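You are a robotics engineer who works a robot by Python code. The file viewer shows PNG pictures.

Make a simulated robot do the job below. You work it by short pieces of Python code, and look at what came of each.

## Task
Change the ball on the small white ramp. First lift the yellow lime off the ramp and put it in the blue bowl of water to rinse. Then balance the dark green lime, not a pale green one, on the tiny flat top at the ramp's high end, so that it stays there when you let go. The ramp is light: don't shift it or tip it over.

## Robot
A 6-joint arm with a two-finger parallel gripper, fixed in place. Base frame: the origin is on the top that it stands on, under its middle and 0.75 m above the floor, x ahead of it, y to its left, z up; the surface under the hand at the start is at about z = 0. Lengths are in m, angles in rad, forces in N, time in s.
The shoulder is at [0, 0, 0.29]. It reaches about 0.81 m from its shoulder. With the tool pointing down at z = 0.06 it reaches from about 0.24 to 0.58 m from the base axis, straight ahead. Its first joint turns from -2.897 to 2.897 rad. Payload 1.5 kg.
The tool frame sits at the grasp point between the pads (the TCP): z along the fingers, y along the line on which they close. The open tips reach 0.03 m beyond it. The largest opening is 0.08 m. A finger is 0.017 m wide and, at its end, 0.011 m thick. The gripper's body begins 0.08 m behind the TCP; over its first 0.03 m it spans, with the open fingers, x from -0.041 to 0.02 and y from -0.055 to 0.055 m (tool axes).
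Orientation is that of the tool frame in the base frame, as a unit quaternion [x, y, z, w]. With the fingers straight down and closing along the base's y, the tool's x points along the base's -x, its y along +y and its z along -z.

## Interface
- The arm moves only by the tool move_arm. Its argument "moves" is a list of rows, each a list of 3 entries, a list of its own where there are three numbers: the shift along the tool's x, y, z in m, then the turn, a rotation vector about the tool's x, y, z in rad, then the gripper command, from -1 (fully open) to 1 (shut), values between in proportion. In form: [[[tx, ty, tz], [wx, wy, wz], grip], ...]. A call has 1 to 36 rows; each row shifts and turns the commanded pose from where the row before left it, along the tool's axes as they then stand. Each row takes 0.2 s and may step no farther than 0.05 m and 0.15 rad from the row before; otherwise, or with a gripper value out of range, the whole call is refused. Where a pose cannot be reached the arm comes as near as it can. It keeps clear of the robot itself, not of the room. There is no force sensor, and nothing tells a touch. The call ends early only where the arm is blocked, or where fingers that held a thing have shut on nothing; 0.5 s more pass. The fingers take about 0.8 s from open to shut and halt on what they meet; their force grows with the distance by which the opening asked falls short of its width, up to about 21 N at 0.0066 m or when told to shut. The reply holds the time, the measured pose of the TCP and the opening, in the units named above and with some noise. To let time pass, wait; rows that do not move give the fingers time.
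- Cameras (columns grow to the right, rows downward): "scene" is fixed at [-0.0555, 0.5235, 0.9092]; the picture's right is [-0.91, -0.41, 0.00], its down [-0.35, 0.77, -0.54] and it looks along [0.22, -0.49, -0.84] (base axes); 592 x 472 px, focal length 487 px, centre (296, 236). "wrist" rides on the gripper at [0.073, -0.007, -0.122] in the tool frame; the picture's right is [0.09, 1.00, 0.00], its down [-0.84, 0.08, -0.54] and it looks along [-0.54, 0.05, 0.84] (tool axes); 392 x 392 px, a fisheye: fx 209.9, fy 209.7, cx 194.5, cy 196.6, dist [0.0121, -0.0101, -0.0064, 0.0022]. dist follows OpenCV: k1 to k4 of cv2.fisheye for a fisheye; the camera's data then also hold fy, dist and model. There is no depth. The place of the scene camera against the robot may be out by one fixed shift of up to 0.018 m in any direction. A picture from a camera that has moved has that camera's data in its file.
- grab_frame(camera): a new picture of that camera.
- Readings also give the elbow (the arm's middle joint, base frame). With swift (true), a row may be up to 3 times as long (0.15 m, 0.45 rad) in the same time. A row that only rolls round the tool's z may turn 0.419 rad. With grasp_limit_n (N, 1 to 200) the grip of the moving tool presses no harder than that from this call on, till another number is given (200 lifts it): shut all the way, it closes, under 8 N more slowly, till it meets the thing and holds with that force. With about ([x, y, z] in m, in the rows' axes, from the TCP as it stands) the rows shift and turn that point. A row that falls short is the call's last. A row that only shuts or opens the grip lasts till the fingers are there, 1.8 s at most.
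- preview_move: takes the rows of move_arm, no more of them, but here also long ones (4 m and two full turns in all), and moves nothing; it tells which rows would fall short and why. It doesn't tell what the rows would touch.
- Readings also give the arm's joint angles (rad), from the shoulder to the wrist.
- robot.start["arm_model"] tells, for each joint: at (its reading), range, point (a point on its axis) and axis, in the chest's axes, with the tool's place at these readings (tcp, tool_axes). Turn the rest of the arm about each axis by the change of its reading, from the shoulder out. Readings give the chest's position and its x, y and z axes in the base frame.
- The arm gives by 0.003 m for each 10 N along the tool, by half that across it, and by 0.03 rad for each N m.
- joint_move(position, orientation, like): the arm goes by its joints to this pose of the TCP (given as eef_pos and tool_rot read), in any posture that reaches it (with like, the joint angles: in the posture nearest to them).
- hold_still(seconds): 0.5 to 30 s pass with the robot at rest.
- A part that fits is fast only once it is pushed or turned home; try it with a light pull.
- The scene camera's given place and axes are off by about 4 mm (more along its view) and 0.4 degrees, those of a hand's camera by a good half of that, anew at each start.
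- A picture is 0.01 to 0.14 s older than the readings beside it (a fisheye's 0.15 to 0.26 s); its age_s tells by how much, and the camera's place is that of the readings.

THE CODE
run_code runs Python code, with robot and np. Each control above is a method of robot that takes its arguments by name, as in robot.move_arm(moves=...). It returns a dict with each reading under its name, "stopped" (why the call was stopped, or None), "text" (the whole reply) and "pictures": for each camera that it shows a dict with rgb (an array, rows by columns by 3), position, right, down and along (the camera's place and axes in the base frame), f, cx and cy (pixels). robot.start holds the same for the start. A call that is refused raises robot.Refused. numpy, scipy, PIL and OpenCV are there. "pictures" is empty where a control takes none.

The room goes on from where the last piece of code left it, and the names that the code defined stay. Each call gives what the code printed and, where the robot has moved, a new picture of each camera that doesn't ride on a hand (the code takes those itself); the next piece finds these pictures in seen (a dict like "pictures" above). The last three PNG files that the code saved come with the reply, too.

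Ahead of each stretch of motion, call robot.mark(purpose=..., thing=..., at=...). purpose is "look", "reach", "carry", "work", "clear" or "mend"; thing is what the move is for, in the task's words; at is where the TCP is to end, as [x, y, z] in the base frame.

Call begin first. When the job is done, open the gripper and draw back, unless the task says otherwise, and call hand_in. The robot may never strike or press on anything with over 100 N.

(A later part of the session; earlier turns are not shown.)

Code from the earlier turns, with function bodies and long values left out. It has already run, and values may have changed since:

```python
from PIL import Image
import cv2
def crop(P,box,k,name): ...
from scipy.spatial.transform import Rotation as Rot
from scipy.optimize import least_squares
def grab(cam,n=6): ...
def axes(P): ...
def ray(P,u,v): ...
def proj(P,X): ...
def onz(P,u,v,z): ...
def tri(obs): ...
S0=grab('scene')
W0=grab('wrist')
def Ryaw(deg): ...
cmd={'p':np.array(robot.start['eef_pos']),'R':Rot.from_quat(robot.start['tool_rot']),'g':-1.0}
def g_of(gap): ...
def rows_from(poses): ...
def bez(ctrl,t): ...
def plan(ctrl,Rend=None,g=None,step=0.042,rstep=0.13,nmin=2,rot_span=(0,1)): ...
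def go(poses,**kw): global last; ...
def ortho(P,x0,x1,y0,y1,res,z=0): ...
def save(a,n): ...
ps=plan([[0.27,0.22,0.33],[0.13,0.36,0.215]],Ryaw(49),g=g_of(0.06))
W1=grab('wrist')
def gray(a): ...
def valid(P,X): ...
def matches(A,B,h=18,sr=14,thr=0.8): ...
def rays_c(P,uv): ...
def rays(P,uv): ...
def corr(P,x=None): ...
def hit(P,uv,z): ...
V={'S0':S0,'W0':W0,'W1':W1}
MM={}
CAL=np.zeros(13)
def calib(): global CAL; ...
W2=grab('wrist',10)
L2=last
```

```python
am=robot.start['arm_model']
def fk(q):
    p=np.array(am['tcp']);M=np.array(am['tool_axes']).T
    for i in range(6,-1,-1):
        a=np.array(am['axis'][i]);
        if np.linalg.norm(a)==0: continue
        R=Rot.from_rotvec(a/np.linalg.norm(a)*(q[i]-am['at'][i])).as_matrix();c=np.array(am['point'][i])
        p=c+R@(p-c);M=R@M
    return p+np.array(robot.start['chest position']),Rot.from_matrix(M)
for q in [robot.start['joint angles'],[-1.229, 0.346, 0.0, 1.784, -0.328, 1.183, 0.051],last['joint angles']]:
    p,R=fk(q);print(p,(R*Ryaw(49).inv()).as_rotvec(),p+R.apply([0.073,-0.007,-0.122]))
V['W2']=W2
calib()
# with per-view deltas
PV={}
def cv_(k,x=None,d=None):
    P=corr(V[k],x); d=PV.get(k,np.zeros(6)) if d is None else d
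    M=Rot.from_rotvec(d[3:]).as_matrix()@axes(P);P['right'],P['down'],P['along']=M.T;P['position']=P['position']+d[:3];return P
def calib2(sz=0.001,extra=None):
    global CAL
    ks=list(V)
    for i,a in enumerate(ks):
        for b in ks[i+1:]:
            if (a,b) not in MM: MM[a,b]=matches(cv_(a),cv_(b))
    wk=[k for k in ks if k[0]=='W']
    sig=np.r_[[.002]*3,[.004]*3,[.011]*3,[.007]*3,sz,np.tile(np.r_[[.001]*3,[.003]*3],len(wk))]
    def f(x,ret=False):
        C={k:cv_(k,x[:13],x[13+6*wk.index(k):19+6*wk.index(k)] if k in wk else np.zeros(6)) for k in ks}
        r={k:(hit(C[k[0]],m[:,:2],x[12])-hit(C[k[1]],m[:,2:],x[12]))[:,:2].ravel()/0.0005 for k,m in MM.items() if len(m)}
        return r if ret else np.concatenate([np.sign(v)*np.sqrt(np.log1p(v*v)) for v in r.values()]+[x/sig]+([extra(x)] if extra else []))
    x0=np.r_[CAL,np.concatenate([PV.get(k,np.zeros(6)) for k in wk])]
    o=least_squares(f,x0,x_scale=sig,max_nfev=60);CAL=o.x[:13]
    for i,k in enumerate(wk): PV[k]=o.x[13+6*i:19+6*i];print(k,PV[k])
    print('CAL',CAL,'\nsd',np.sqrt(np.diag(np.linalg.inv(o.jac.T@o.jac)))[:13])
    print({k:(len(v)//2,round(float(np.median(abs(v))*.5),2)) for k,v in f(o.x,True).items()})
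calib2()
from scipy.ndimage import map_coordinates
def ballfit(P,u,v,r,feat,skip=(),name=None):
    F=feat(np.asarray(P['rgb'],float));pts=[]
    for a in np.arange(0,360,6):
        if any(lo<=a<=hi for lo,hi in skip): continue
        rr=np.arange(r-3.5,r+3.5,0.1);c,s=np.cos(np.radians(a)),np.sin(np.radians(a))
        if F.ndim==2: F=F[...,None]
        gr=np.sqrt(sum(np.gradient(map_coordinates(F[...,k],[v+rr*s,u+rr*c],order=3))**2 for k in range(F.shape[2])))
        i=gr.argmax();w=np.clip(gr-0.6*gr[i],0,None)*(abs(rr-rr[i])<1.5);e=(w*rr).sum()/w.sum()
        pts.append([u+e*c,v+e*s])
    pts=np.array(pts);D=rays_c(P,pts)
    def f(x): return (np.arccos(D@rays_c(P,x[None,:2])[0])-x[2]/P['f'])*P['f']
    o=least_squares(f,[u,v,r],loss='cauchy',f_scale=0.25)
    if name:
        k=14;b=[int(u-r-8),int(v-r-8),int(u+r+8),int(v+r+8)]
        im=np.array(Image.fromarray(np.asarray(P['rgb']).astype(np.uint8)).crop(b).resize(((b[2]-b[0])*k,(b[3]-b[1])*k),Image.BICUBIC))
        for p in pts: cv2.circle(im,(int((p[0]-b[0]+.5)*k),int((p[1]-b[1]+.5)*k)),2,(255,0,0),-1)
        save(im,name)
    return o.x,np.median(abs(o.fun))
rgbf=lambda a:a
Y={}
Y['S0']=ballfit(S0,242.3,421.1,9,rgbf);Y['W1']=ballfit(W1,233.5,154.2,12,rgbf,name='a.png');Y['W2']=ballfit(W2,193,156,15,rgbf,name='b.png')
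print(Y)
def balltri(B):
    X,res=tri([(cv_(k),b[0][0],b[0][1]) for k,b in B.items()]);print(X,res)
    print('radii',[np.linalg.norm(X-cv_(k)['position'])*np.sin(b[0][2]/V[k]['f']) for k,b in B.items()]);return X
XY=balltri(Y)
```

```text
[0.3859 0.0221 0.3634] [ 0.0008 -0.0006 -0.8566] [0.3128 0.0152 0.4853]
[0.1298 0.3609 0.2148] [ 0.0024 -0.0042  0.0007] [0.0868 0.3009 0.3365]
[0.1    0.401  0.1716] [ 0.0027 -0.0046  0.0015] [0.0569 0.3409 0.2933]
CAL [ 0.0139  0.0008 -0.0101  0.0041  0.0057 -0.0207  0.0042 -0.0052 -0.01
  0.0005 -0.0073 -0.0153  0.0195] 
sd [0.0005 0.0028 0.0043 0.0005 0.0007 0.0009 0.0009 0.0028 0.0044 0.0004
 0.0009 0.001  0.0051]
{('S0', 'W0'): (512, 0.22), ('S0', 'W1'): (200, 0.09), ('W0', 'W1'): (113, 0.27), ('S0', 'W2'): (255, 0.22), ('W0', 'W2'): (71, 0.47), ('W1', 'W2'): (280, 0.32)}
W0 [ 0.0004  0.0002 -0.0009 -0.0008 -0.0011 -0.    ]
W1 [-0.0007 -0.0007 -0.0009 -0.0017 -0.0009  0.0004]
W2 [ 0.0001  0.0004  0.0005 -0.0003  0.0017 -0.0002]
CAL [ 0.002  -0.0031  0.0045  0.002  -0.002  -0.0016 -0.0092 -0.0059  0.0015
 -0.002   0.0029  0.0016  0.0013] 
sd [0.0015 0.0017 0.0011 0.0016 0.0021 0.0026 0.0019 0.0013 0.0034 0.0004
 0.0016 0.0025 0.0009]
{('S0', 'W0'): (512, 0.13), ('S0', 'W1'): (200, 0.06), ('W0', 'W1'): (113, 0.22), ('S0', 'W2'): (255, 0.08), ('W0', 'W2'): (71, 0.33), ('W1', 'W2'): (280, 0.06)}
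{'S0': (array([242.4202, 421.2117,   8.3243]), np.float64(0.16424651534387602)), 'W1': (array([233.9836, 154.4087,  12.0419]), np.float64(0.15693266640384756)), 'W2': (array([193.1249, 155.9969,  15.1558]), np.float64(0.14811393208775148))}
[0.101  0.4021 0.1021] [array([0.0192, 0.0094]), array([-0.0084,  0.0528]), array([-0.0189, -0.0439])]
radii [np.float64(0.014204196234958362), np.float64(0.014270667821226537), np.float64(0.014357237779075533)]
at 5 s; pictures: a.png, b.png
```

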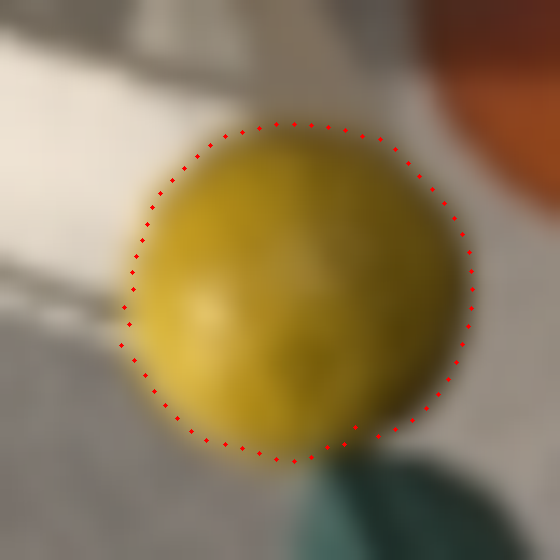

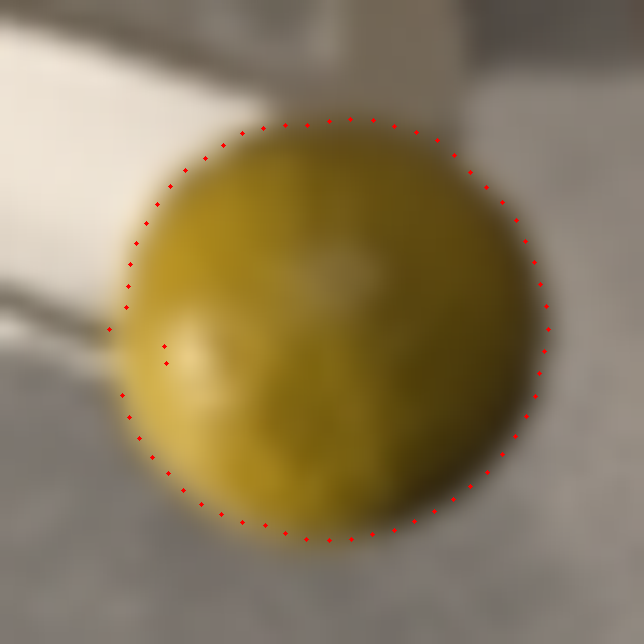

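```python
Mm=Rot.from_quat(robot.start['tool_rot']).inv().as_matrix()@axes(W0);pm=np.array([0.073,-0.007,-0.122])
def fkcam(P,q):
    p,R=fk(q);Q=dict(P);Q['position']=p+R.apply(pm);Q['right'],Q['down'],Q['along']=(R.as_matrix()@Mm).T;Q['q']=list(q);return Q
V['W0']=fkcam(W0,am['at']);V['W1']=fkcam(W1,[-1.229, 0.346, 0.0, 1.784, -0.328, 1.183, 0.051]);V['W2']=fkcam(W2,L2['joint angles'])
def calib2(sz=0.001,extra=None,sp=.0004,sr=.001):
    global CAL
    ks=list(V)
    for i,a in enumerate(ks):
        for b in ks[i+1:]:
            if (a,b) not in MM: MM[a,b]=matches(cv_(a),cv_(b),sr=6)
    wk=[k for k in ks if k[0]=='W']
    sig=np.r_[[.002]*2,.003,[.005]*3,[.011]*3,[.007]*3,sz,np.tile(np.r_[[sp]*3,[sr]*3],len(wk))]
    def f(x,ret=False):
        C={k:cv_(k,x[:13],x[13+6*wk.index(k):19+6*wk.index(k)] if k in wk else np.zeros(6)) for k in ks}
        r={k:(hit(C[k[0]],m[:,:2],x[12])-hit(C[k[1]],m[:,2:],x[12]))[:,:2].ravel()/0.0005 for k,m in MM.items() if len(m)}
        return r if ret else np.concatenate([np.sign(v)*np.sqrt(np.log1p(v*v))*.6 for v in r.values()]+[x/sig]+([extra(x)] if extra else []))
    x0=np.r_[CAL,np.concatenate([PV.get(k,np.zeros(6)) for k in wk])]
    o=least_squares(f,x0,x_scale=sig,max_nfev=60);CAL=o.x[:13]
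    for i,k in enumerate(wk): PV[k]=o.x[13+6*i:19+6*i];print(k,PV[k])
    print('CAL',CAL,'\nsd',np.sqrt(np.diag(np.linalg.inv(o.jac.T@o.jac)))[:13])
    print({k:(len(v)//2,round(float(np.median(abs(v))*.5),2)) for k,v in f(o.x,True).items()})
PV={};calib2();XY=balltri(Y)
def toolcam(P):
    Q=dict(P);Q['position']=pm;Q['right'],Q['down'],Q['along']=Mm.T;return corr(Q)
def overlay(P,box,k,name,lines=(),pts=(),gain=1.0,gamma=1.0):
    a=np.clip((np.asarray(P['rgb'],float)/255)**gamma*255*gain,0,255).astype(np.uint8)
    im=np.array(Image.fromarray(a).crop(box).resize(((box[2]-box[0])*k,(box[3]-box[1])*k),Image.BICUBIC))
    T=lambda X:((proj(P,X)-box[:2]+.5)*k).round().astype(np.int32)
    for l in lines:
        l=np.array(l,float);d=np.concatenate([np.linspace(a,b,12) for a,b in zip(l[:-1],l[1:])]);cv2.polylines(im,[T(d)],False,(255,0,0),1,cv2.LINE_AA)
    for p in pts: cv2.circle(im,tuple(int(a) for a in T(p)),3,(255,0,255),-1)
    save(im,name)
def fl(g): return [[[.0085,s*g/2,-.05],[.0085,s*g/2,.03],[-.0085,s*g/2,.03],[-.0085,s*g/2,-.05]] for s in(-1,1)]
overlay(toolcam(W2),(90,130,310,290),5,'a.png',fl(.06),[[0,0,0],[0,0,.02],[0,0,.03]],gamma=.6)
overlay(toolcam(W0),(80,130,320,290),5,'b.png',fl(.08),[[0,0,0],[0,0,.02],[0,0,.03]],gamma=.6)
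p,R=fk(am['at'])
overlay(cv_('S0'),(130,30,230,140),9,'c.png',[p+R.apply(l) for l in fl(.08)],gamma=.6)
p,R=fk(L2['joint angles']);print('ball in tool',R.inv().apply(XY-p))
```

```text
W0 [ 0.0001  0.0001  0.     -0.0001 -0.0004 -0.0002]
W1 [-0.0001  0.0001  0.      0.0002 -0.0004  0.0005]
W2 [ 0.     -0.0001 -0.0002 -0.0007  0.0007 -0.0003]
CAL [ 0.0019 -0.0022  0.0053  0.0035 -0.0033 -0.001  -0.0091 -0.0071 -0.0008
 -0.0021  0.0039  0.0032  0.0008] 
sd [0.0014 0.0014 0.0009 0.0008 0.0017 0.0025 0.0018 0.0012 0.0024 0.0006
 0.0016 0.0024 0.0009]
{('S0', 'W0'): (512, 0.13), ('S0', 'W1'): (200, 0.06), ('W0', 'W1'): (113, 0.23), ('S0', 'W2'): (255, 0.08), ('W0', 'W2'): (71, 0.32), ('W1', 'W2'): (280, 0.06)}
[0.101  0.4017 0.1019] [array([0.0118, 0.0046]), array([-0.0074,  0.0418]), array([-0.0075, -0.0382])]
radii [np.float64(0.014253871869086214), np.float64(0.014324987419908126), np.float64(0.014413722997171127)]
ball in tool [-0.0009 -0.0003  0.0697]
at 5 s; pictures: a.png, b.png, c.png
```

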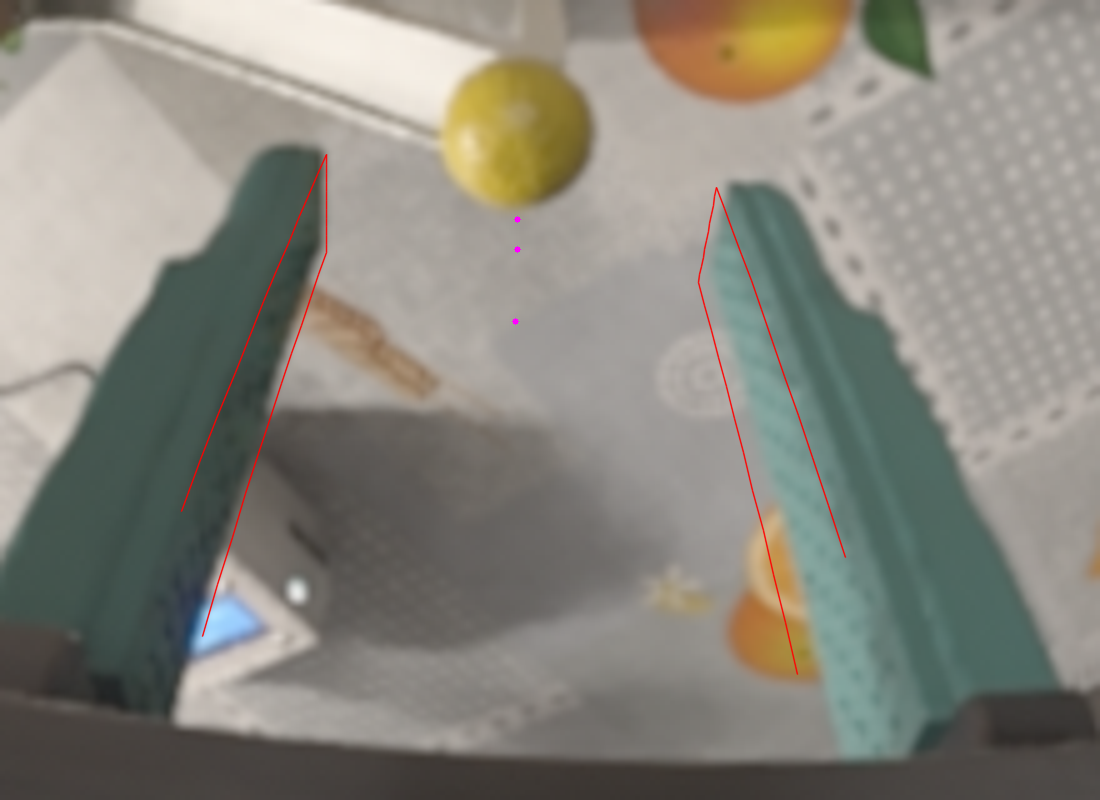

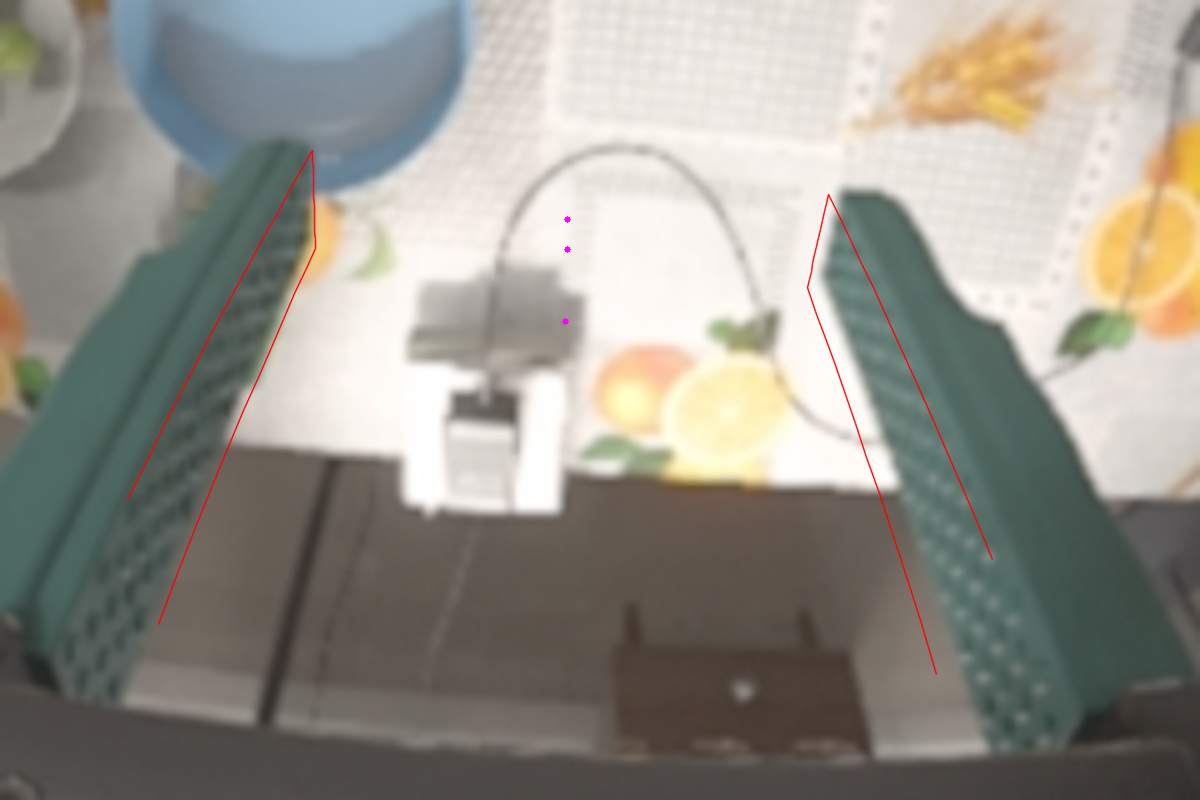

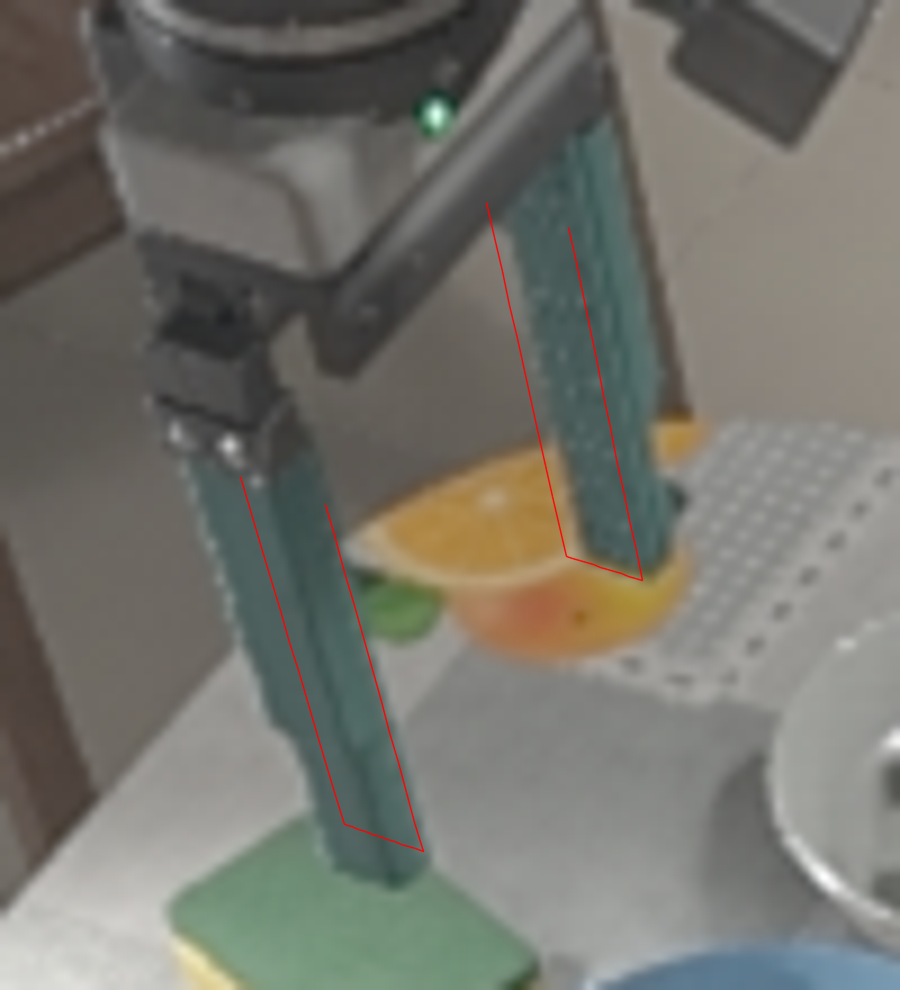

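```python
p,R=fk(last['joint angles'])
OFF=np.array([0.001,0.0008,0.022])
tgt=XY-R.apply(OFF);print(tgt,p,cmd['p'])
goal=tgt+0.5*(cmd['p']-p)
robot.mark(purpose='reach',thing='yellow lime',at=[float(a) for a in goal])
go(plan([goal],g=g_of(0.045),step=0.014))
W3=grab('wrist',10);V['W3']=fkcam(W3,last['joint angles'])
p,R=fk(last['joint angles']);print('fk',p,'ball in tool',R.inv().apply(XY-p))
calib2()
uv=proj(cv_('W3'),XY);Y['W3']=ballfit(W3,uv[0],uv[1],19.3,rgbf,name='b.png');print(uv,Y['W3']);XY=balltri(Y)
print('ball in tool',R.inv().apply(XY-p))
overlay(toolcam(W3),(110,110,280,260),6,'a.png',fl(.045),[[0,0,0],[0,0,.022],[0,0,.03]],gamma=.7)
```

```text
[0.1022 0.4019 0.1239] [0.1    0.401  0.1716] [0.0994 0.4025 0.17  ]
clock: 6.7
eef_pos: [0.1021, 0.4031, 0.1231]
tool_rot: [-0.415, 0.91, 0.0, 0.002]
finger_gap: 0.0458
joint angles: [-1.325, 0.599, 0.0, 1.742, -0.251, 0.932, 0.225]
elbow: [0.047, 0.19, 0.5196]
joints allow a turn about the tool's z of: [2.793, -3.142]
chest position: [0.0004, -0.0007, 0.2909]
chest axes: [[1.0, 0.0, 0.0], [0.0, 1.0, 0.0], [0.0, 0.0, 1.0]]
cmd [0.1019 0.4026 0.1231] err [0.0002 0.0005 0.    ] [ 0.0017 -0.0036  0.0005] stopped None
fk [0.1024 0.4027 0.1233] ball in tool [0.0017 0.0004 0.0214]
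W0 [ 0.0001  0.0001  0.     -0.0002 -0.0004  0.    ]
W1 [-0.0002  0.0002 -0.      0.0001 -0.0006  0.0009]
W2 [-0.0001  0.     -0.0003 -0.0008  0.0005  0.0001]
W3 [ 0.0002 -0.0002  0.0001  0.0003  0.0005 -0.001 ]
CAL [ 0.0021 -0.002   0.0052  0.0035 -0.0031 -0.0008 -0.0091 -0.0071 -0.0013
 -0.0023  0.0039  0.0029  0.0007] 
sd [0.0014 0.0012 0.0009 0.0007 0.0016 0.0024 0.0017 0.0012 0.0022 0.0005
 0.0016 0.0024 0.0009]
{('S0', 'W0'): (512, 0.13), ('S0', 'W1'): (200, 0.07), ('W0', 'W1'): (113, 0.23), ('S0', 'W2'): (255, 0.08), ('W0', 'W2'): (71, 0.31), ('W1', 'W2'): (280, 0.06), ('S0', 'W3'): (181, 0.07), ('W0', 'W3'): (39, 0.38), ('W1', 'W3'): (238, 0.07), ('W2', 'W3'): (240, 0.04)}
[193.7789 176.3393] (array([194.5124, 176.4289,  19.5674]), np.float64(0.12050522708152452))
[0.1008 0.4021 0.1019] [array([0.0411, 0.044 ]), array([0.0211, 0.0367]), array([ 0.0472, -0.0577]), array([-0.2139,  0.0601])]
radii [np.float64(0.01426167004471635), np.float64(0.014334359628732384), np.float64(0.014422567798889018), np.float64(0.01444185341476786)]
ball in tool [0.0016 0.0008 0.0214]
at 7 s; pictures: scene, b.png, a.png
```

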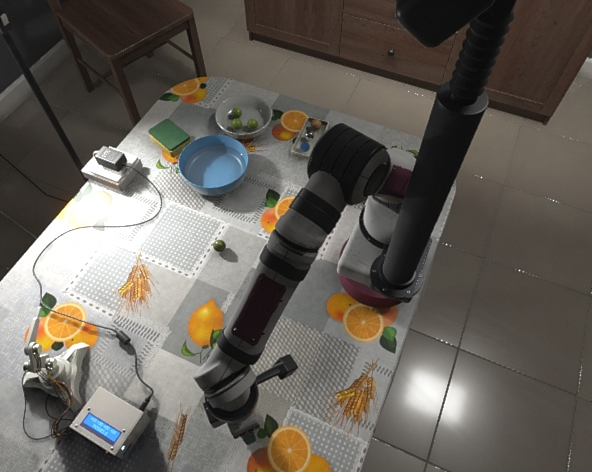

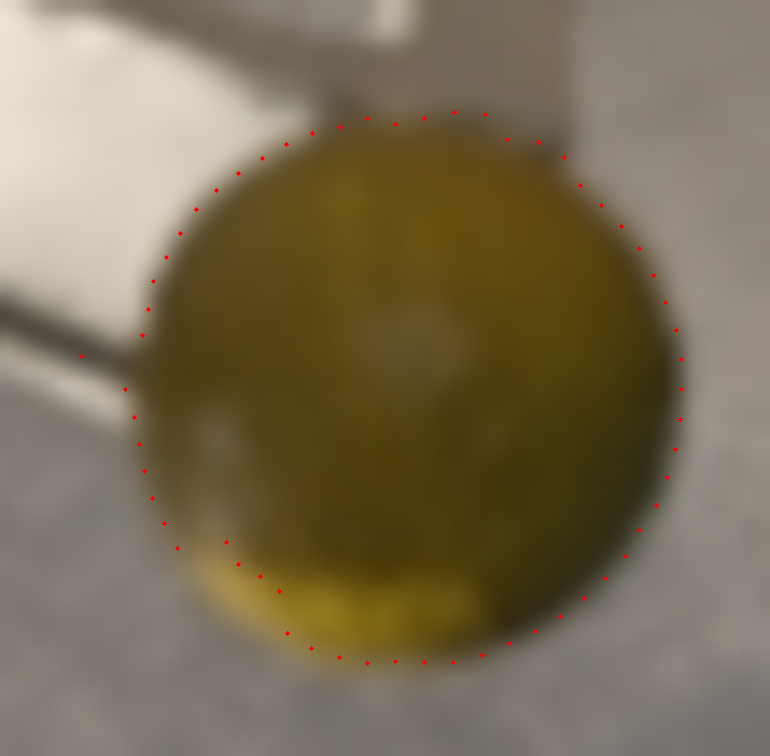

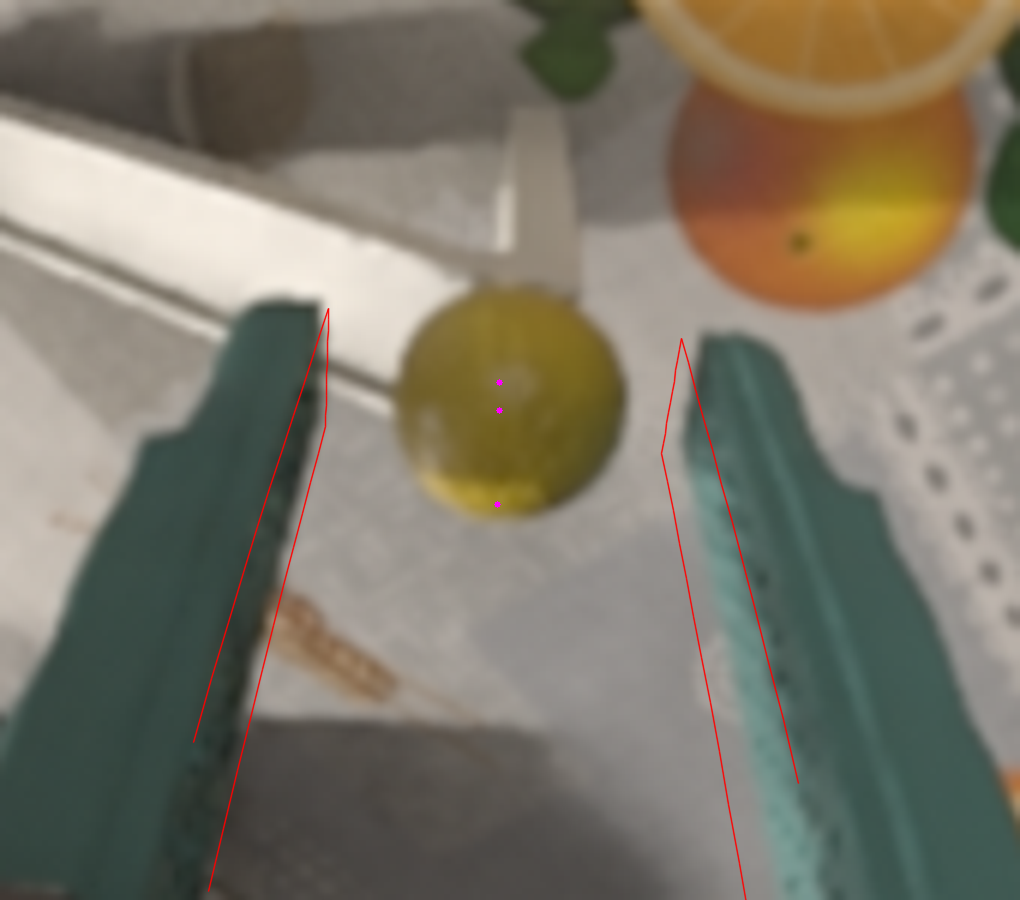

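```python
robot.mark(purpose='reach',thing='yellow lime',at=[float(a) for a in cmd['p']])
go([(cmd['p'],cmd['R'],1.0)],grasp_limit_n=7)
W4=fkcam(grab('wrist',10),last['joint angles']);print(fk(last['joint angles'])[0])
print(ballfit(W4,194.5,176.4,19.5,rgbf))
overlay(toolcam(W4),(110,110,280,260),6,'a.png',gamma=.7)
# bowl
def rim(c,r,z,n=40): 
    a=np.linspace(0,2*np.pi,n);return np.stack([c[0]+r*np.cos(a),c[1]+r*np.sin(a),z+0*a],1)
ps_=np.array([[193,420],[230,335],[300,290],[380,275],[470,295],[530,355],[541,410],[505,475],[430,524],[340,542],[260,525],[205,470]])/5+[139.5,79.5]
pw_=np.array([[308,400],[335,330],[415,293],[490,325],[525,400],[495,475],[450,502],[340,475]])/3-.5
def f(x): return np.r_[np.linalg.norm(hit(cv_('S0'),ps_,x[2])[:,:2]-x[:2],axis=1)-x[3],np.linalg.norm(hit(cv_('W0'),pw_,x[2])[:,:2]-x[:2],axis=1)-x[3]]
o=least_squares(f,[.43,-.1,.06,.08]);BOWL=o.x;print(BOWL,o.fun)
overlay(cv_('S0'),(165,120,265,210),9,'b.png',[rim(BOWL,BOWL[3],BOWL[2])])
```

```text
clock: 8.7
eef_pos: [0.1021, 0.4031, 0.1226]
tool_rot: [-0.415, 0.91, 0.0, 0.002]
finger_gap: 0.0276
joint angles: [-1.325, 0.599, 0.0, 1.742, -0.251, 0.93, 0.227]
elbow: [0.047, 0.19, 0.5196]
joints allow a turn about the tool's z of: [2.793, -3.142]
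chest position: [0.0004, -0.0007, 0.2909]
chest axes: [[1.0, 0.0, 0.0], [0.0, 1.0, 0.0], [0.0, 0.0, 1.0]]
cmd [0.1019 0.4026 0.1231] err [ 0.0002  0.0005 -0.0005] [ 0.0017 -0.0036  0.0005] stopped None
[0.1025 0.403  0.1233]
(array([193.9208, 176.8689,  19.5508]), np.float64(0.35929480873515696))
[ 0.4434 -0.0958  0.0498  0.0813] [-0.0006  0.0002  0.0008  0.0009  0.0002 -0.0008  0.0004 -0.0013 -0.0012
  0.0012  0.0025  0.0001  0.0001 -0.0013  0.0009  0.0006  0.0004 -0.0019
 -0.002   0.0009]
at 9 s; pictures: scene, a.png, b.png
```

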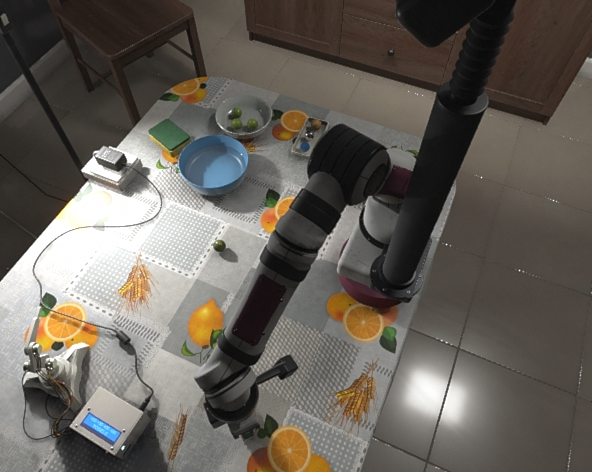

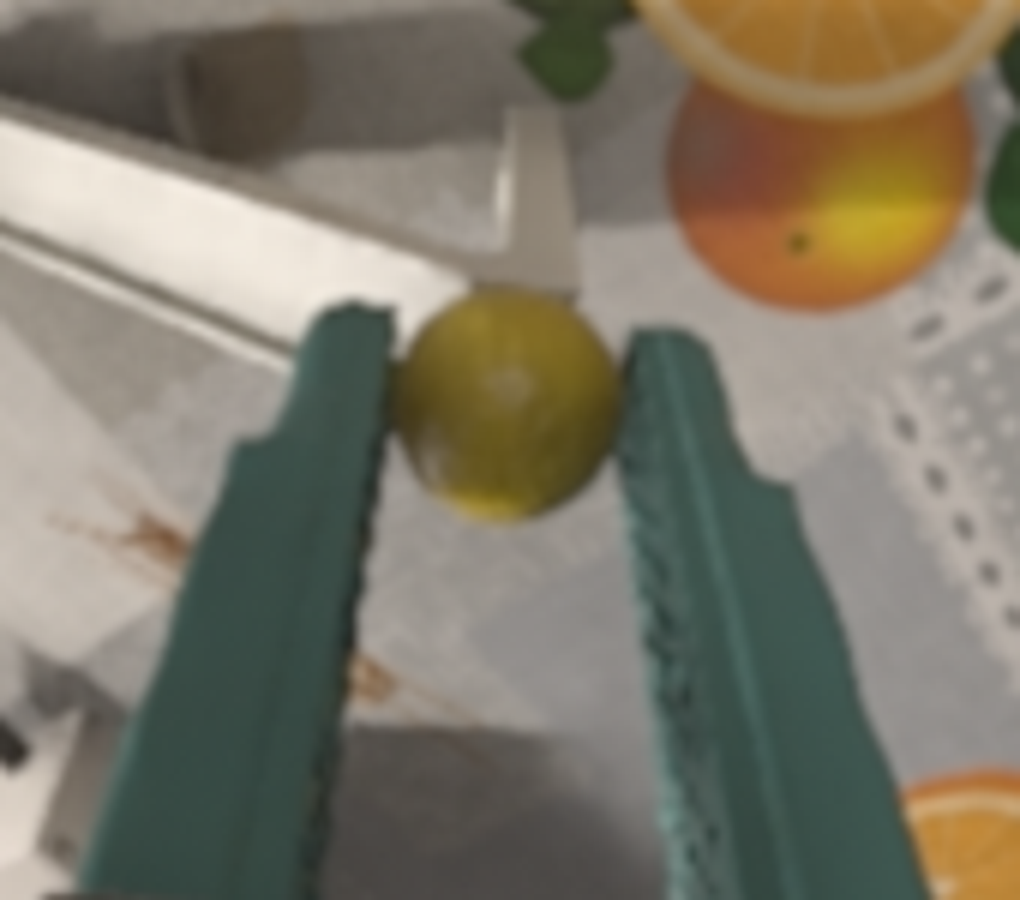

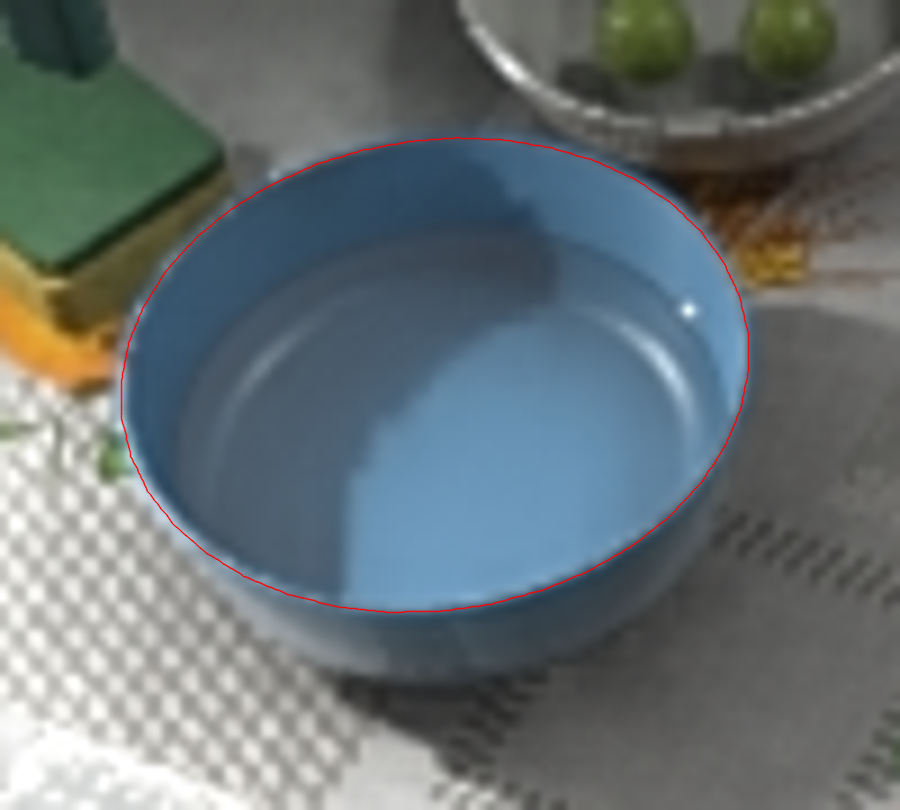

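```python
robot.mark(purpose='carry',thing='yellow lime',at=[0.127,0.388,0.165])
go(plan([cmd['p']+[0,0,0.03],[0.127,0.388,0.165]],step=0.016))
W5=grab('wrist',12);V['W5']=fkcam(W5,last['joint angles'])
calib2();XY=balltri(Y)
TOP=XY-[0,0,0.0144]
uv=proj(cv_('W5'),TOP);print(uv)
b=(int(uv[0]-35),int(uv[1]-40),int(uv[0]+30),int(uv[1]+25))
overlay(cv_('W5'),b,15,'a.png',pts=[TOP])
crop(W5,(0,0,392,392),3,'c.png')
print(ballfit(W5,194.5,176.4,19.5,rgbf))
```

```text
clock: 10.0
eef_pos: [0.1265, 0.3874, 0.1639]
tool_rot: [-0.415, 0.91, 0.0, 0.002]
finger_gap: 0.0276
joint angles: [-1.257, 0.497, 0.0, 1.745, -0.284, 1.049, 0.122]
elbow: [0.0536, 0.1644, 0.5385]
joints allow a turn about the tool's z of: [2.793, -3.142]
chest position: [0.0004, -0.0007, 0.2909]
chest axes: [[1.0, 0.0, 0.0], [0.0, 1.0, 0.0], [0.0, 0.0, 1.0]]
cmd [0.127 0.388 0.165] err [-0.0005 -0.0006 -0.0011] [ 0.0017 -0.0036  0.0005] stopped None
W0 [ 0.0001  0.      0.     -0.0002 -0.0003 -0.0001]
W1 [ 0.0001 -0.      0.0001 -0.0002 -0.0008  0.0007]
W2 [ 0.0003 -0.0002 -0.0002 -0.0013  0.0003 -0.    ]
W3 [ 0.0005 -0.0004  0.0003  0.      0.0003 -0.0012]
W5 [-0.001   0.0006 -0.0004  0.0012  0.0007  0.0005]
CAL [ 0.002  -0.0021  0.0056  0.0035 -0.0032 -0.0004 -0.0095 -0.0073 -0.0005
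 -0.0024  0.0041  0.0033  0.0008] 
sd [0.0013 0.0012 0.0009 0.0006 0.0016 0.0024 0.0017 0.0012 0.0021 0.0005
 0.0016 0.0024 0.0009]
{('S0', 'W0'): (512, 0.13), ('S0', 'W1'): (200, 0.07), ('W0', 'W1'): (113, 0.22), ('S0', 'W2'): (255, 0.08), ('W0', 'W2'): (71, 0.31), ('W1', 'W2'): (280, 0.06), ('S0', 'W3'): (181, 0.07), ('W0', 'W3'): (39, 0.37), ('W1', 'W3'): (238, 0.07), ('W2', 'W3'): (240, 0.04), ('S0', 'W5'): (244, 0.07), ('W0', 'W5'): (63, 0.27), ('W1', 'W5'): (295, 0.05), ('W2', 'W5'): (273, 0.04), ('W3', 'W5'): (247, 0.04)}
[0.1013 0.4018 0.1018] [array([0.0503, 0.0543]), array([0.0266, 0.0402]), array([ 0.0256, -0.0628]), array([-0.2227,  0.0709])]
radii [np.float64(0.014250194688065387), np.float64(0.014317574702683121), np.float64(0.01440306933239082), np.float64(0.014422501266236187)]
[221.9625 149.2302]
(array([193.9708, 176.8805,  19.4013]), np.float64(0.7454002576984784))
at 10 s; pictures: scene, a.png, c.png
```

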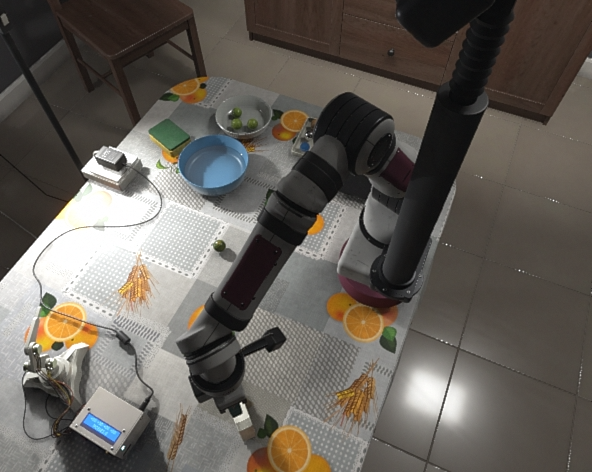

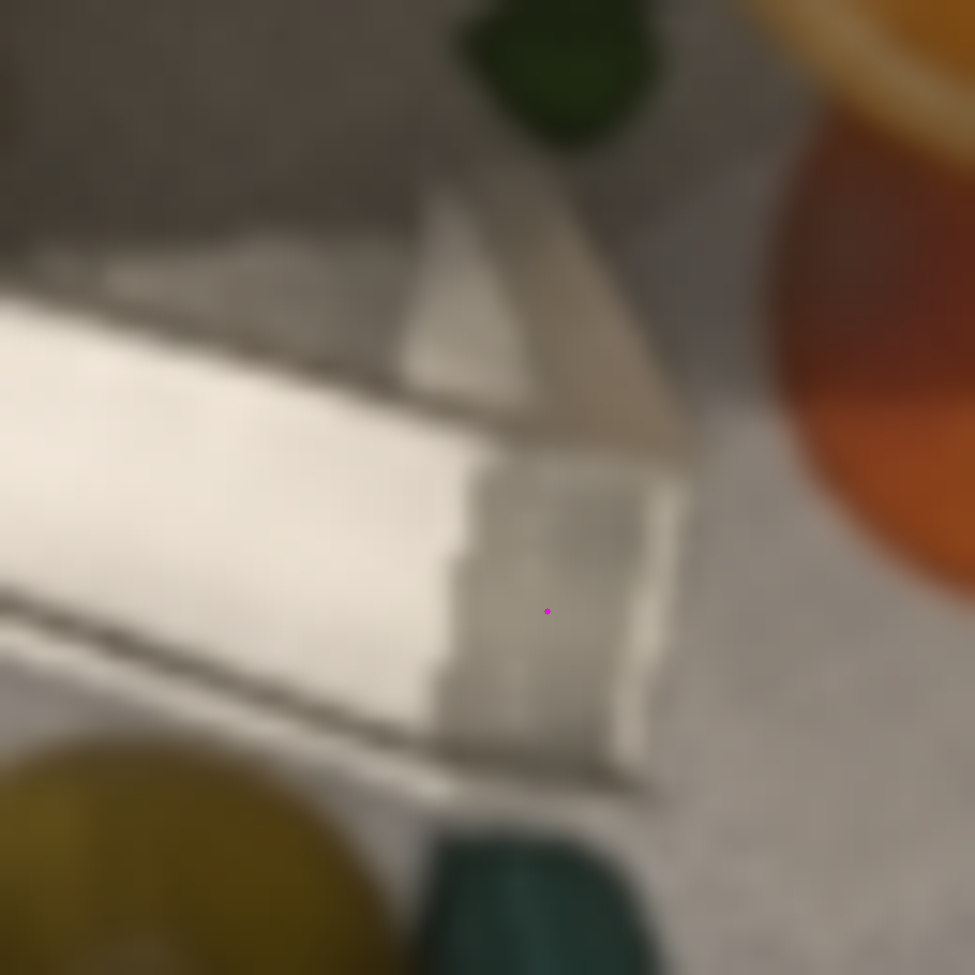

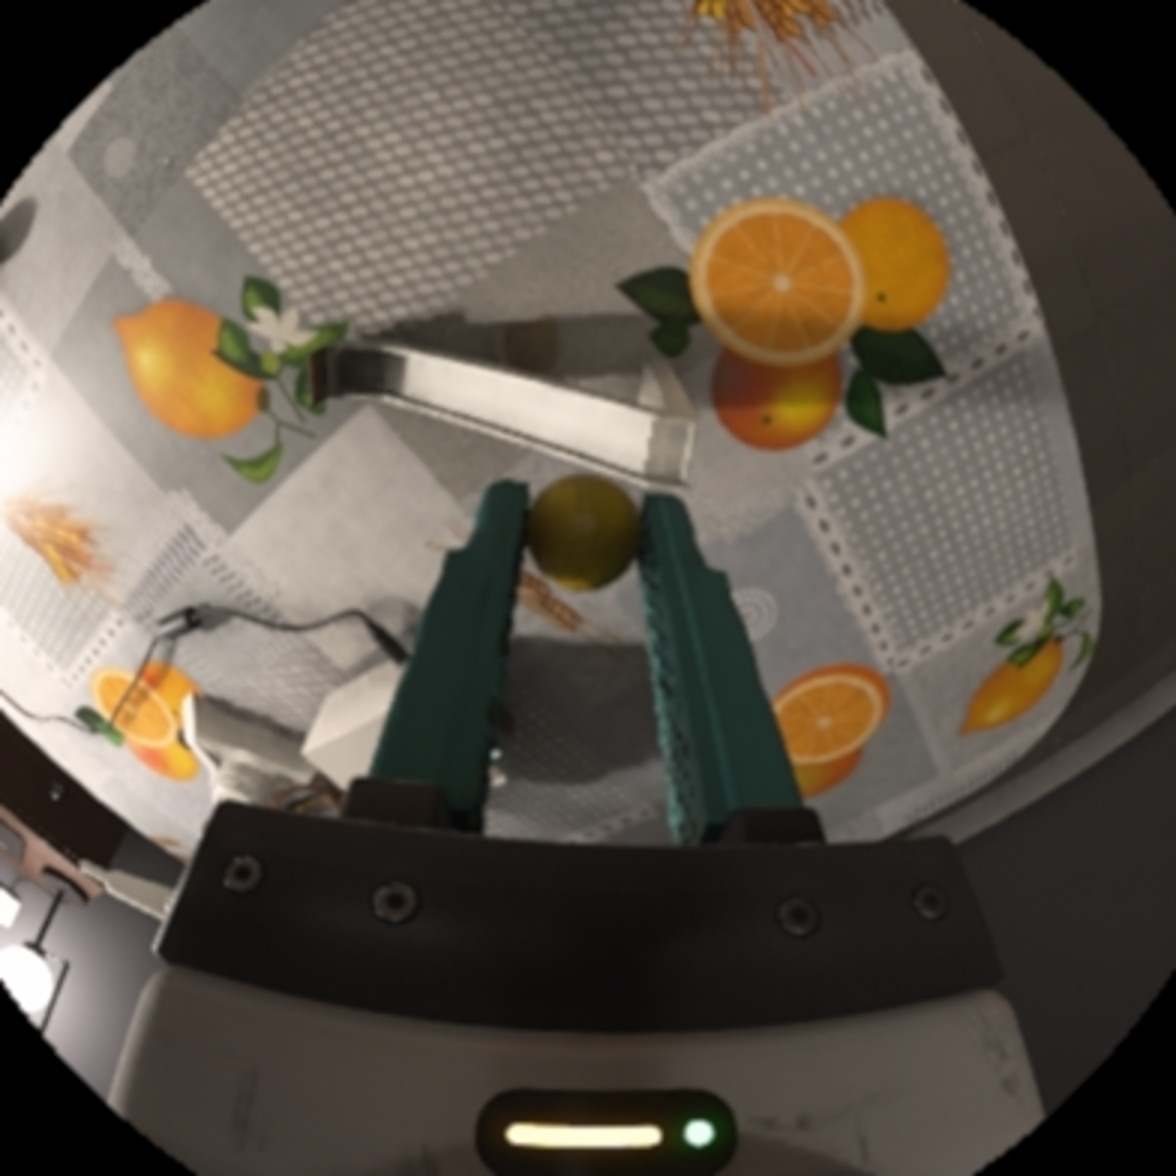

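```python
pwat=np.array([[178,460],[215,350],[300,277],[400,238],[490,228],[600,255],[680,315],[730,420]])/9+[164.5,119.5]
o=least_squares(lambda x:np.linalg.norm(hit(cv_('S0'),pwat,x[0])[:,:2]-BOWL[:2],axis=1)-x[1],[.02,.07]);print('water',o.x,o.fun)
ps=plan([[0.28,0.29,0.22],[0.43,-0.03,0.19],[0.441,-0.093,0.105]])
print(len(ps),robot.preview_move(moves=rows_from(ps)+[[[0,0,.06],[0,0,0],1]])['text'])
print([tuple(np.round(p[0],3)) for p in ps[-6:]])
robot.mark(purpose='carry',thing='yellow lime',at=[0.441,-0.093,0.105])
go(ps)
W6=grab('wrist',8);V['W6']=fkcam(W6,last['joint angles']);S1=grab('scene',10)
crop(W6,(0,0,392,392),3,'c.png');crop(S1,(205,345,275,445),11,'a.png')
```

```text
water [0.0227 0.0727] [-0.0011 -0.0006 -0.0005  0.0002  0.0012  0.0002 -0.0007  0.0014]
21 every row is in reach
[(np.float64(0.419), np.float64(-0.029), np.float64(0.149)), (np.float64(0.429), np.float64(-0.054), np.float64(0.137)), (np.float64(0.435), np.float64(-0.072), np.float64(0.125)), (np.float64(0.439), np.float64(-0.084), np.float64(0.115)), (np.float64(0.441), np.float64(-0.091), np.float64(0.108)), (np.float64(0.441), np.float64(-0.093), np.float64(0.105))]
clock: 14.5
eef_pos: [0.4424, -0.0944, 0.1046]
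tool_rot: [-0.415, 0.91, 0.0, 0.002]
finger_gap: 0.0276
joint angles: [0.209, 0.728, 0.0, 1.573, -0.257, 0.979, -1.328]
elbow: [0.2186, -0.0461, 0.4935]
joints allow a turn about the tool's z of: [4.189, -1.571]
chest position: [0.0004, -0.0007, 0.2909]
chest axes: [[1.0, 0.0, 0.0], [0.0, 1.0, 0.0], [0.0, 0.0, 1.0]]
cmd [ 0.441 -0.093  0.105] err [ 0.0014 -0.0014 -0.0004] [ 0.0017 -0.0036  0.0005] stopped None
at 15 s; pictures: scene, c.png, a.png
```

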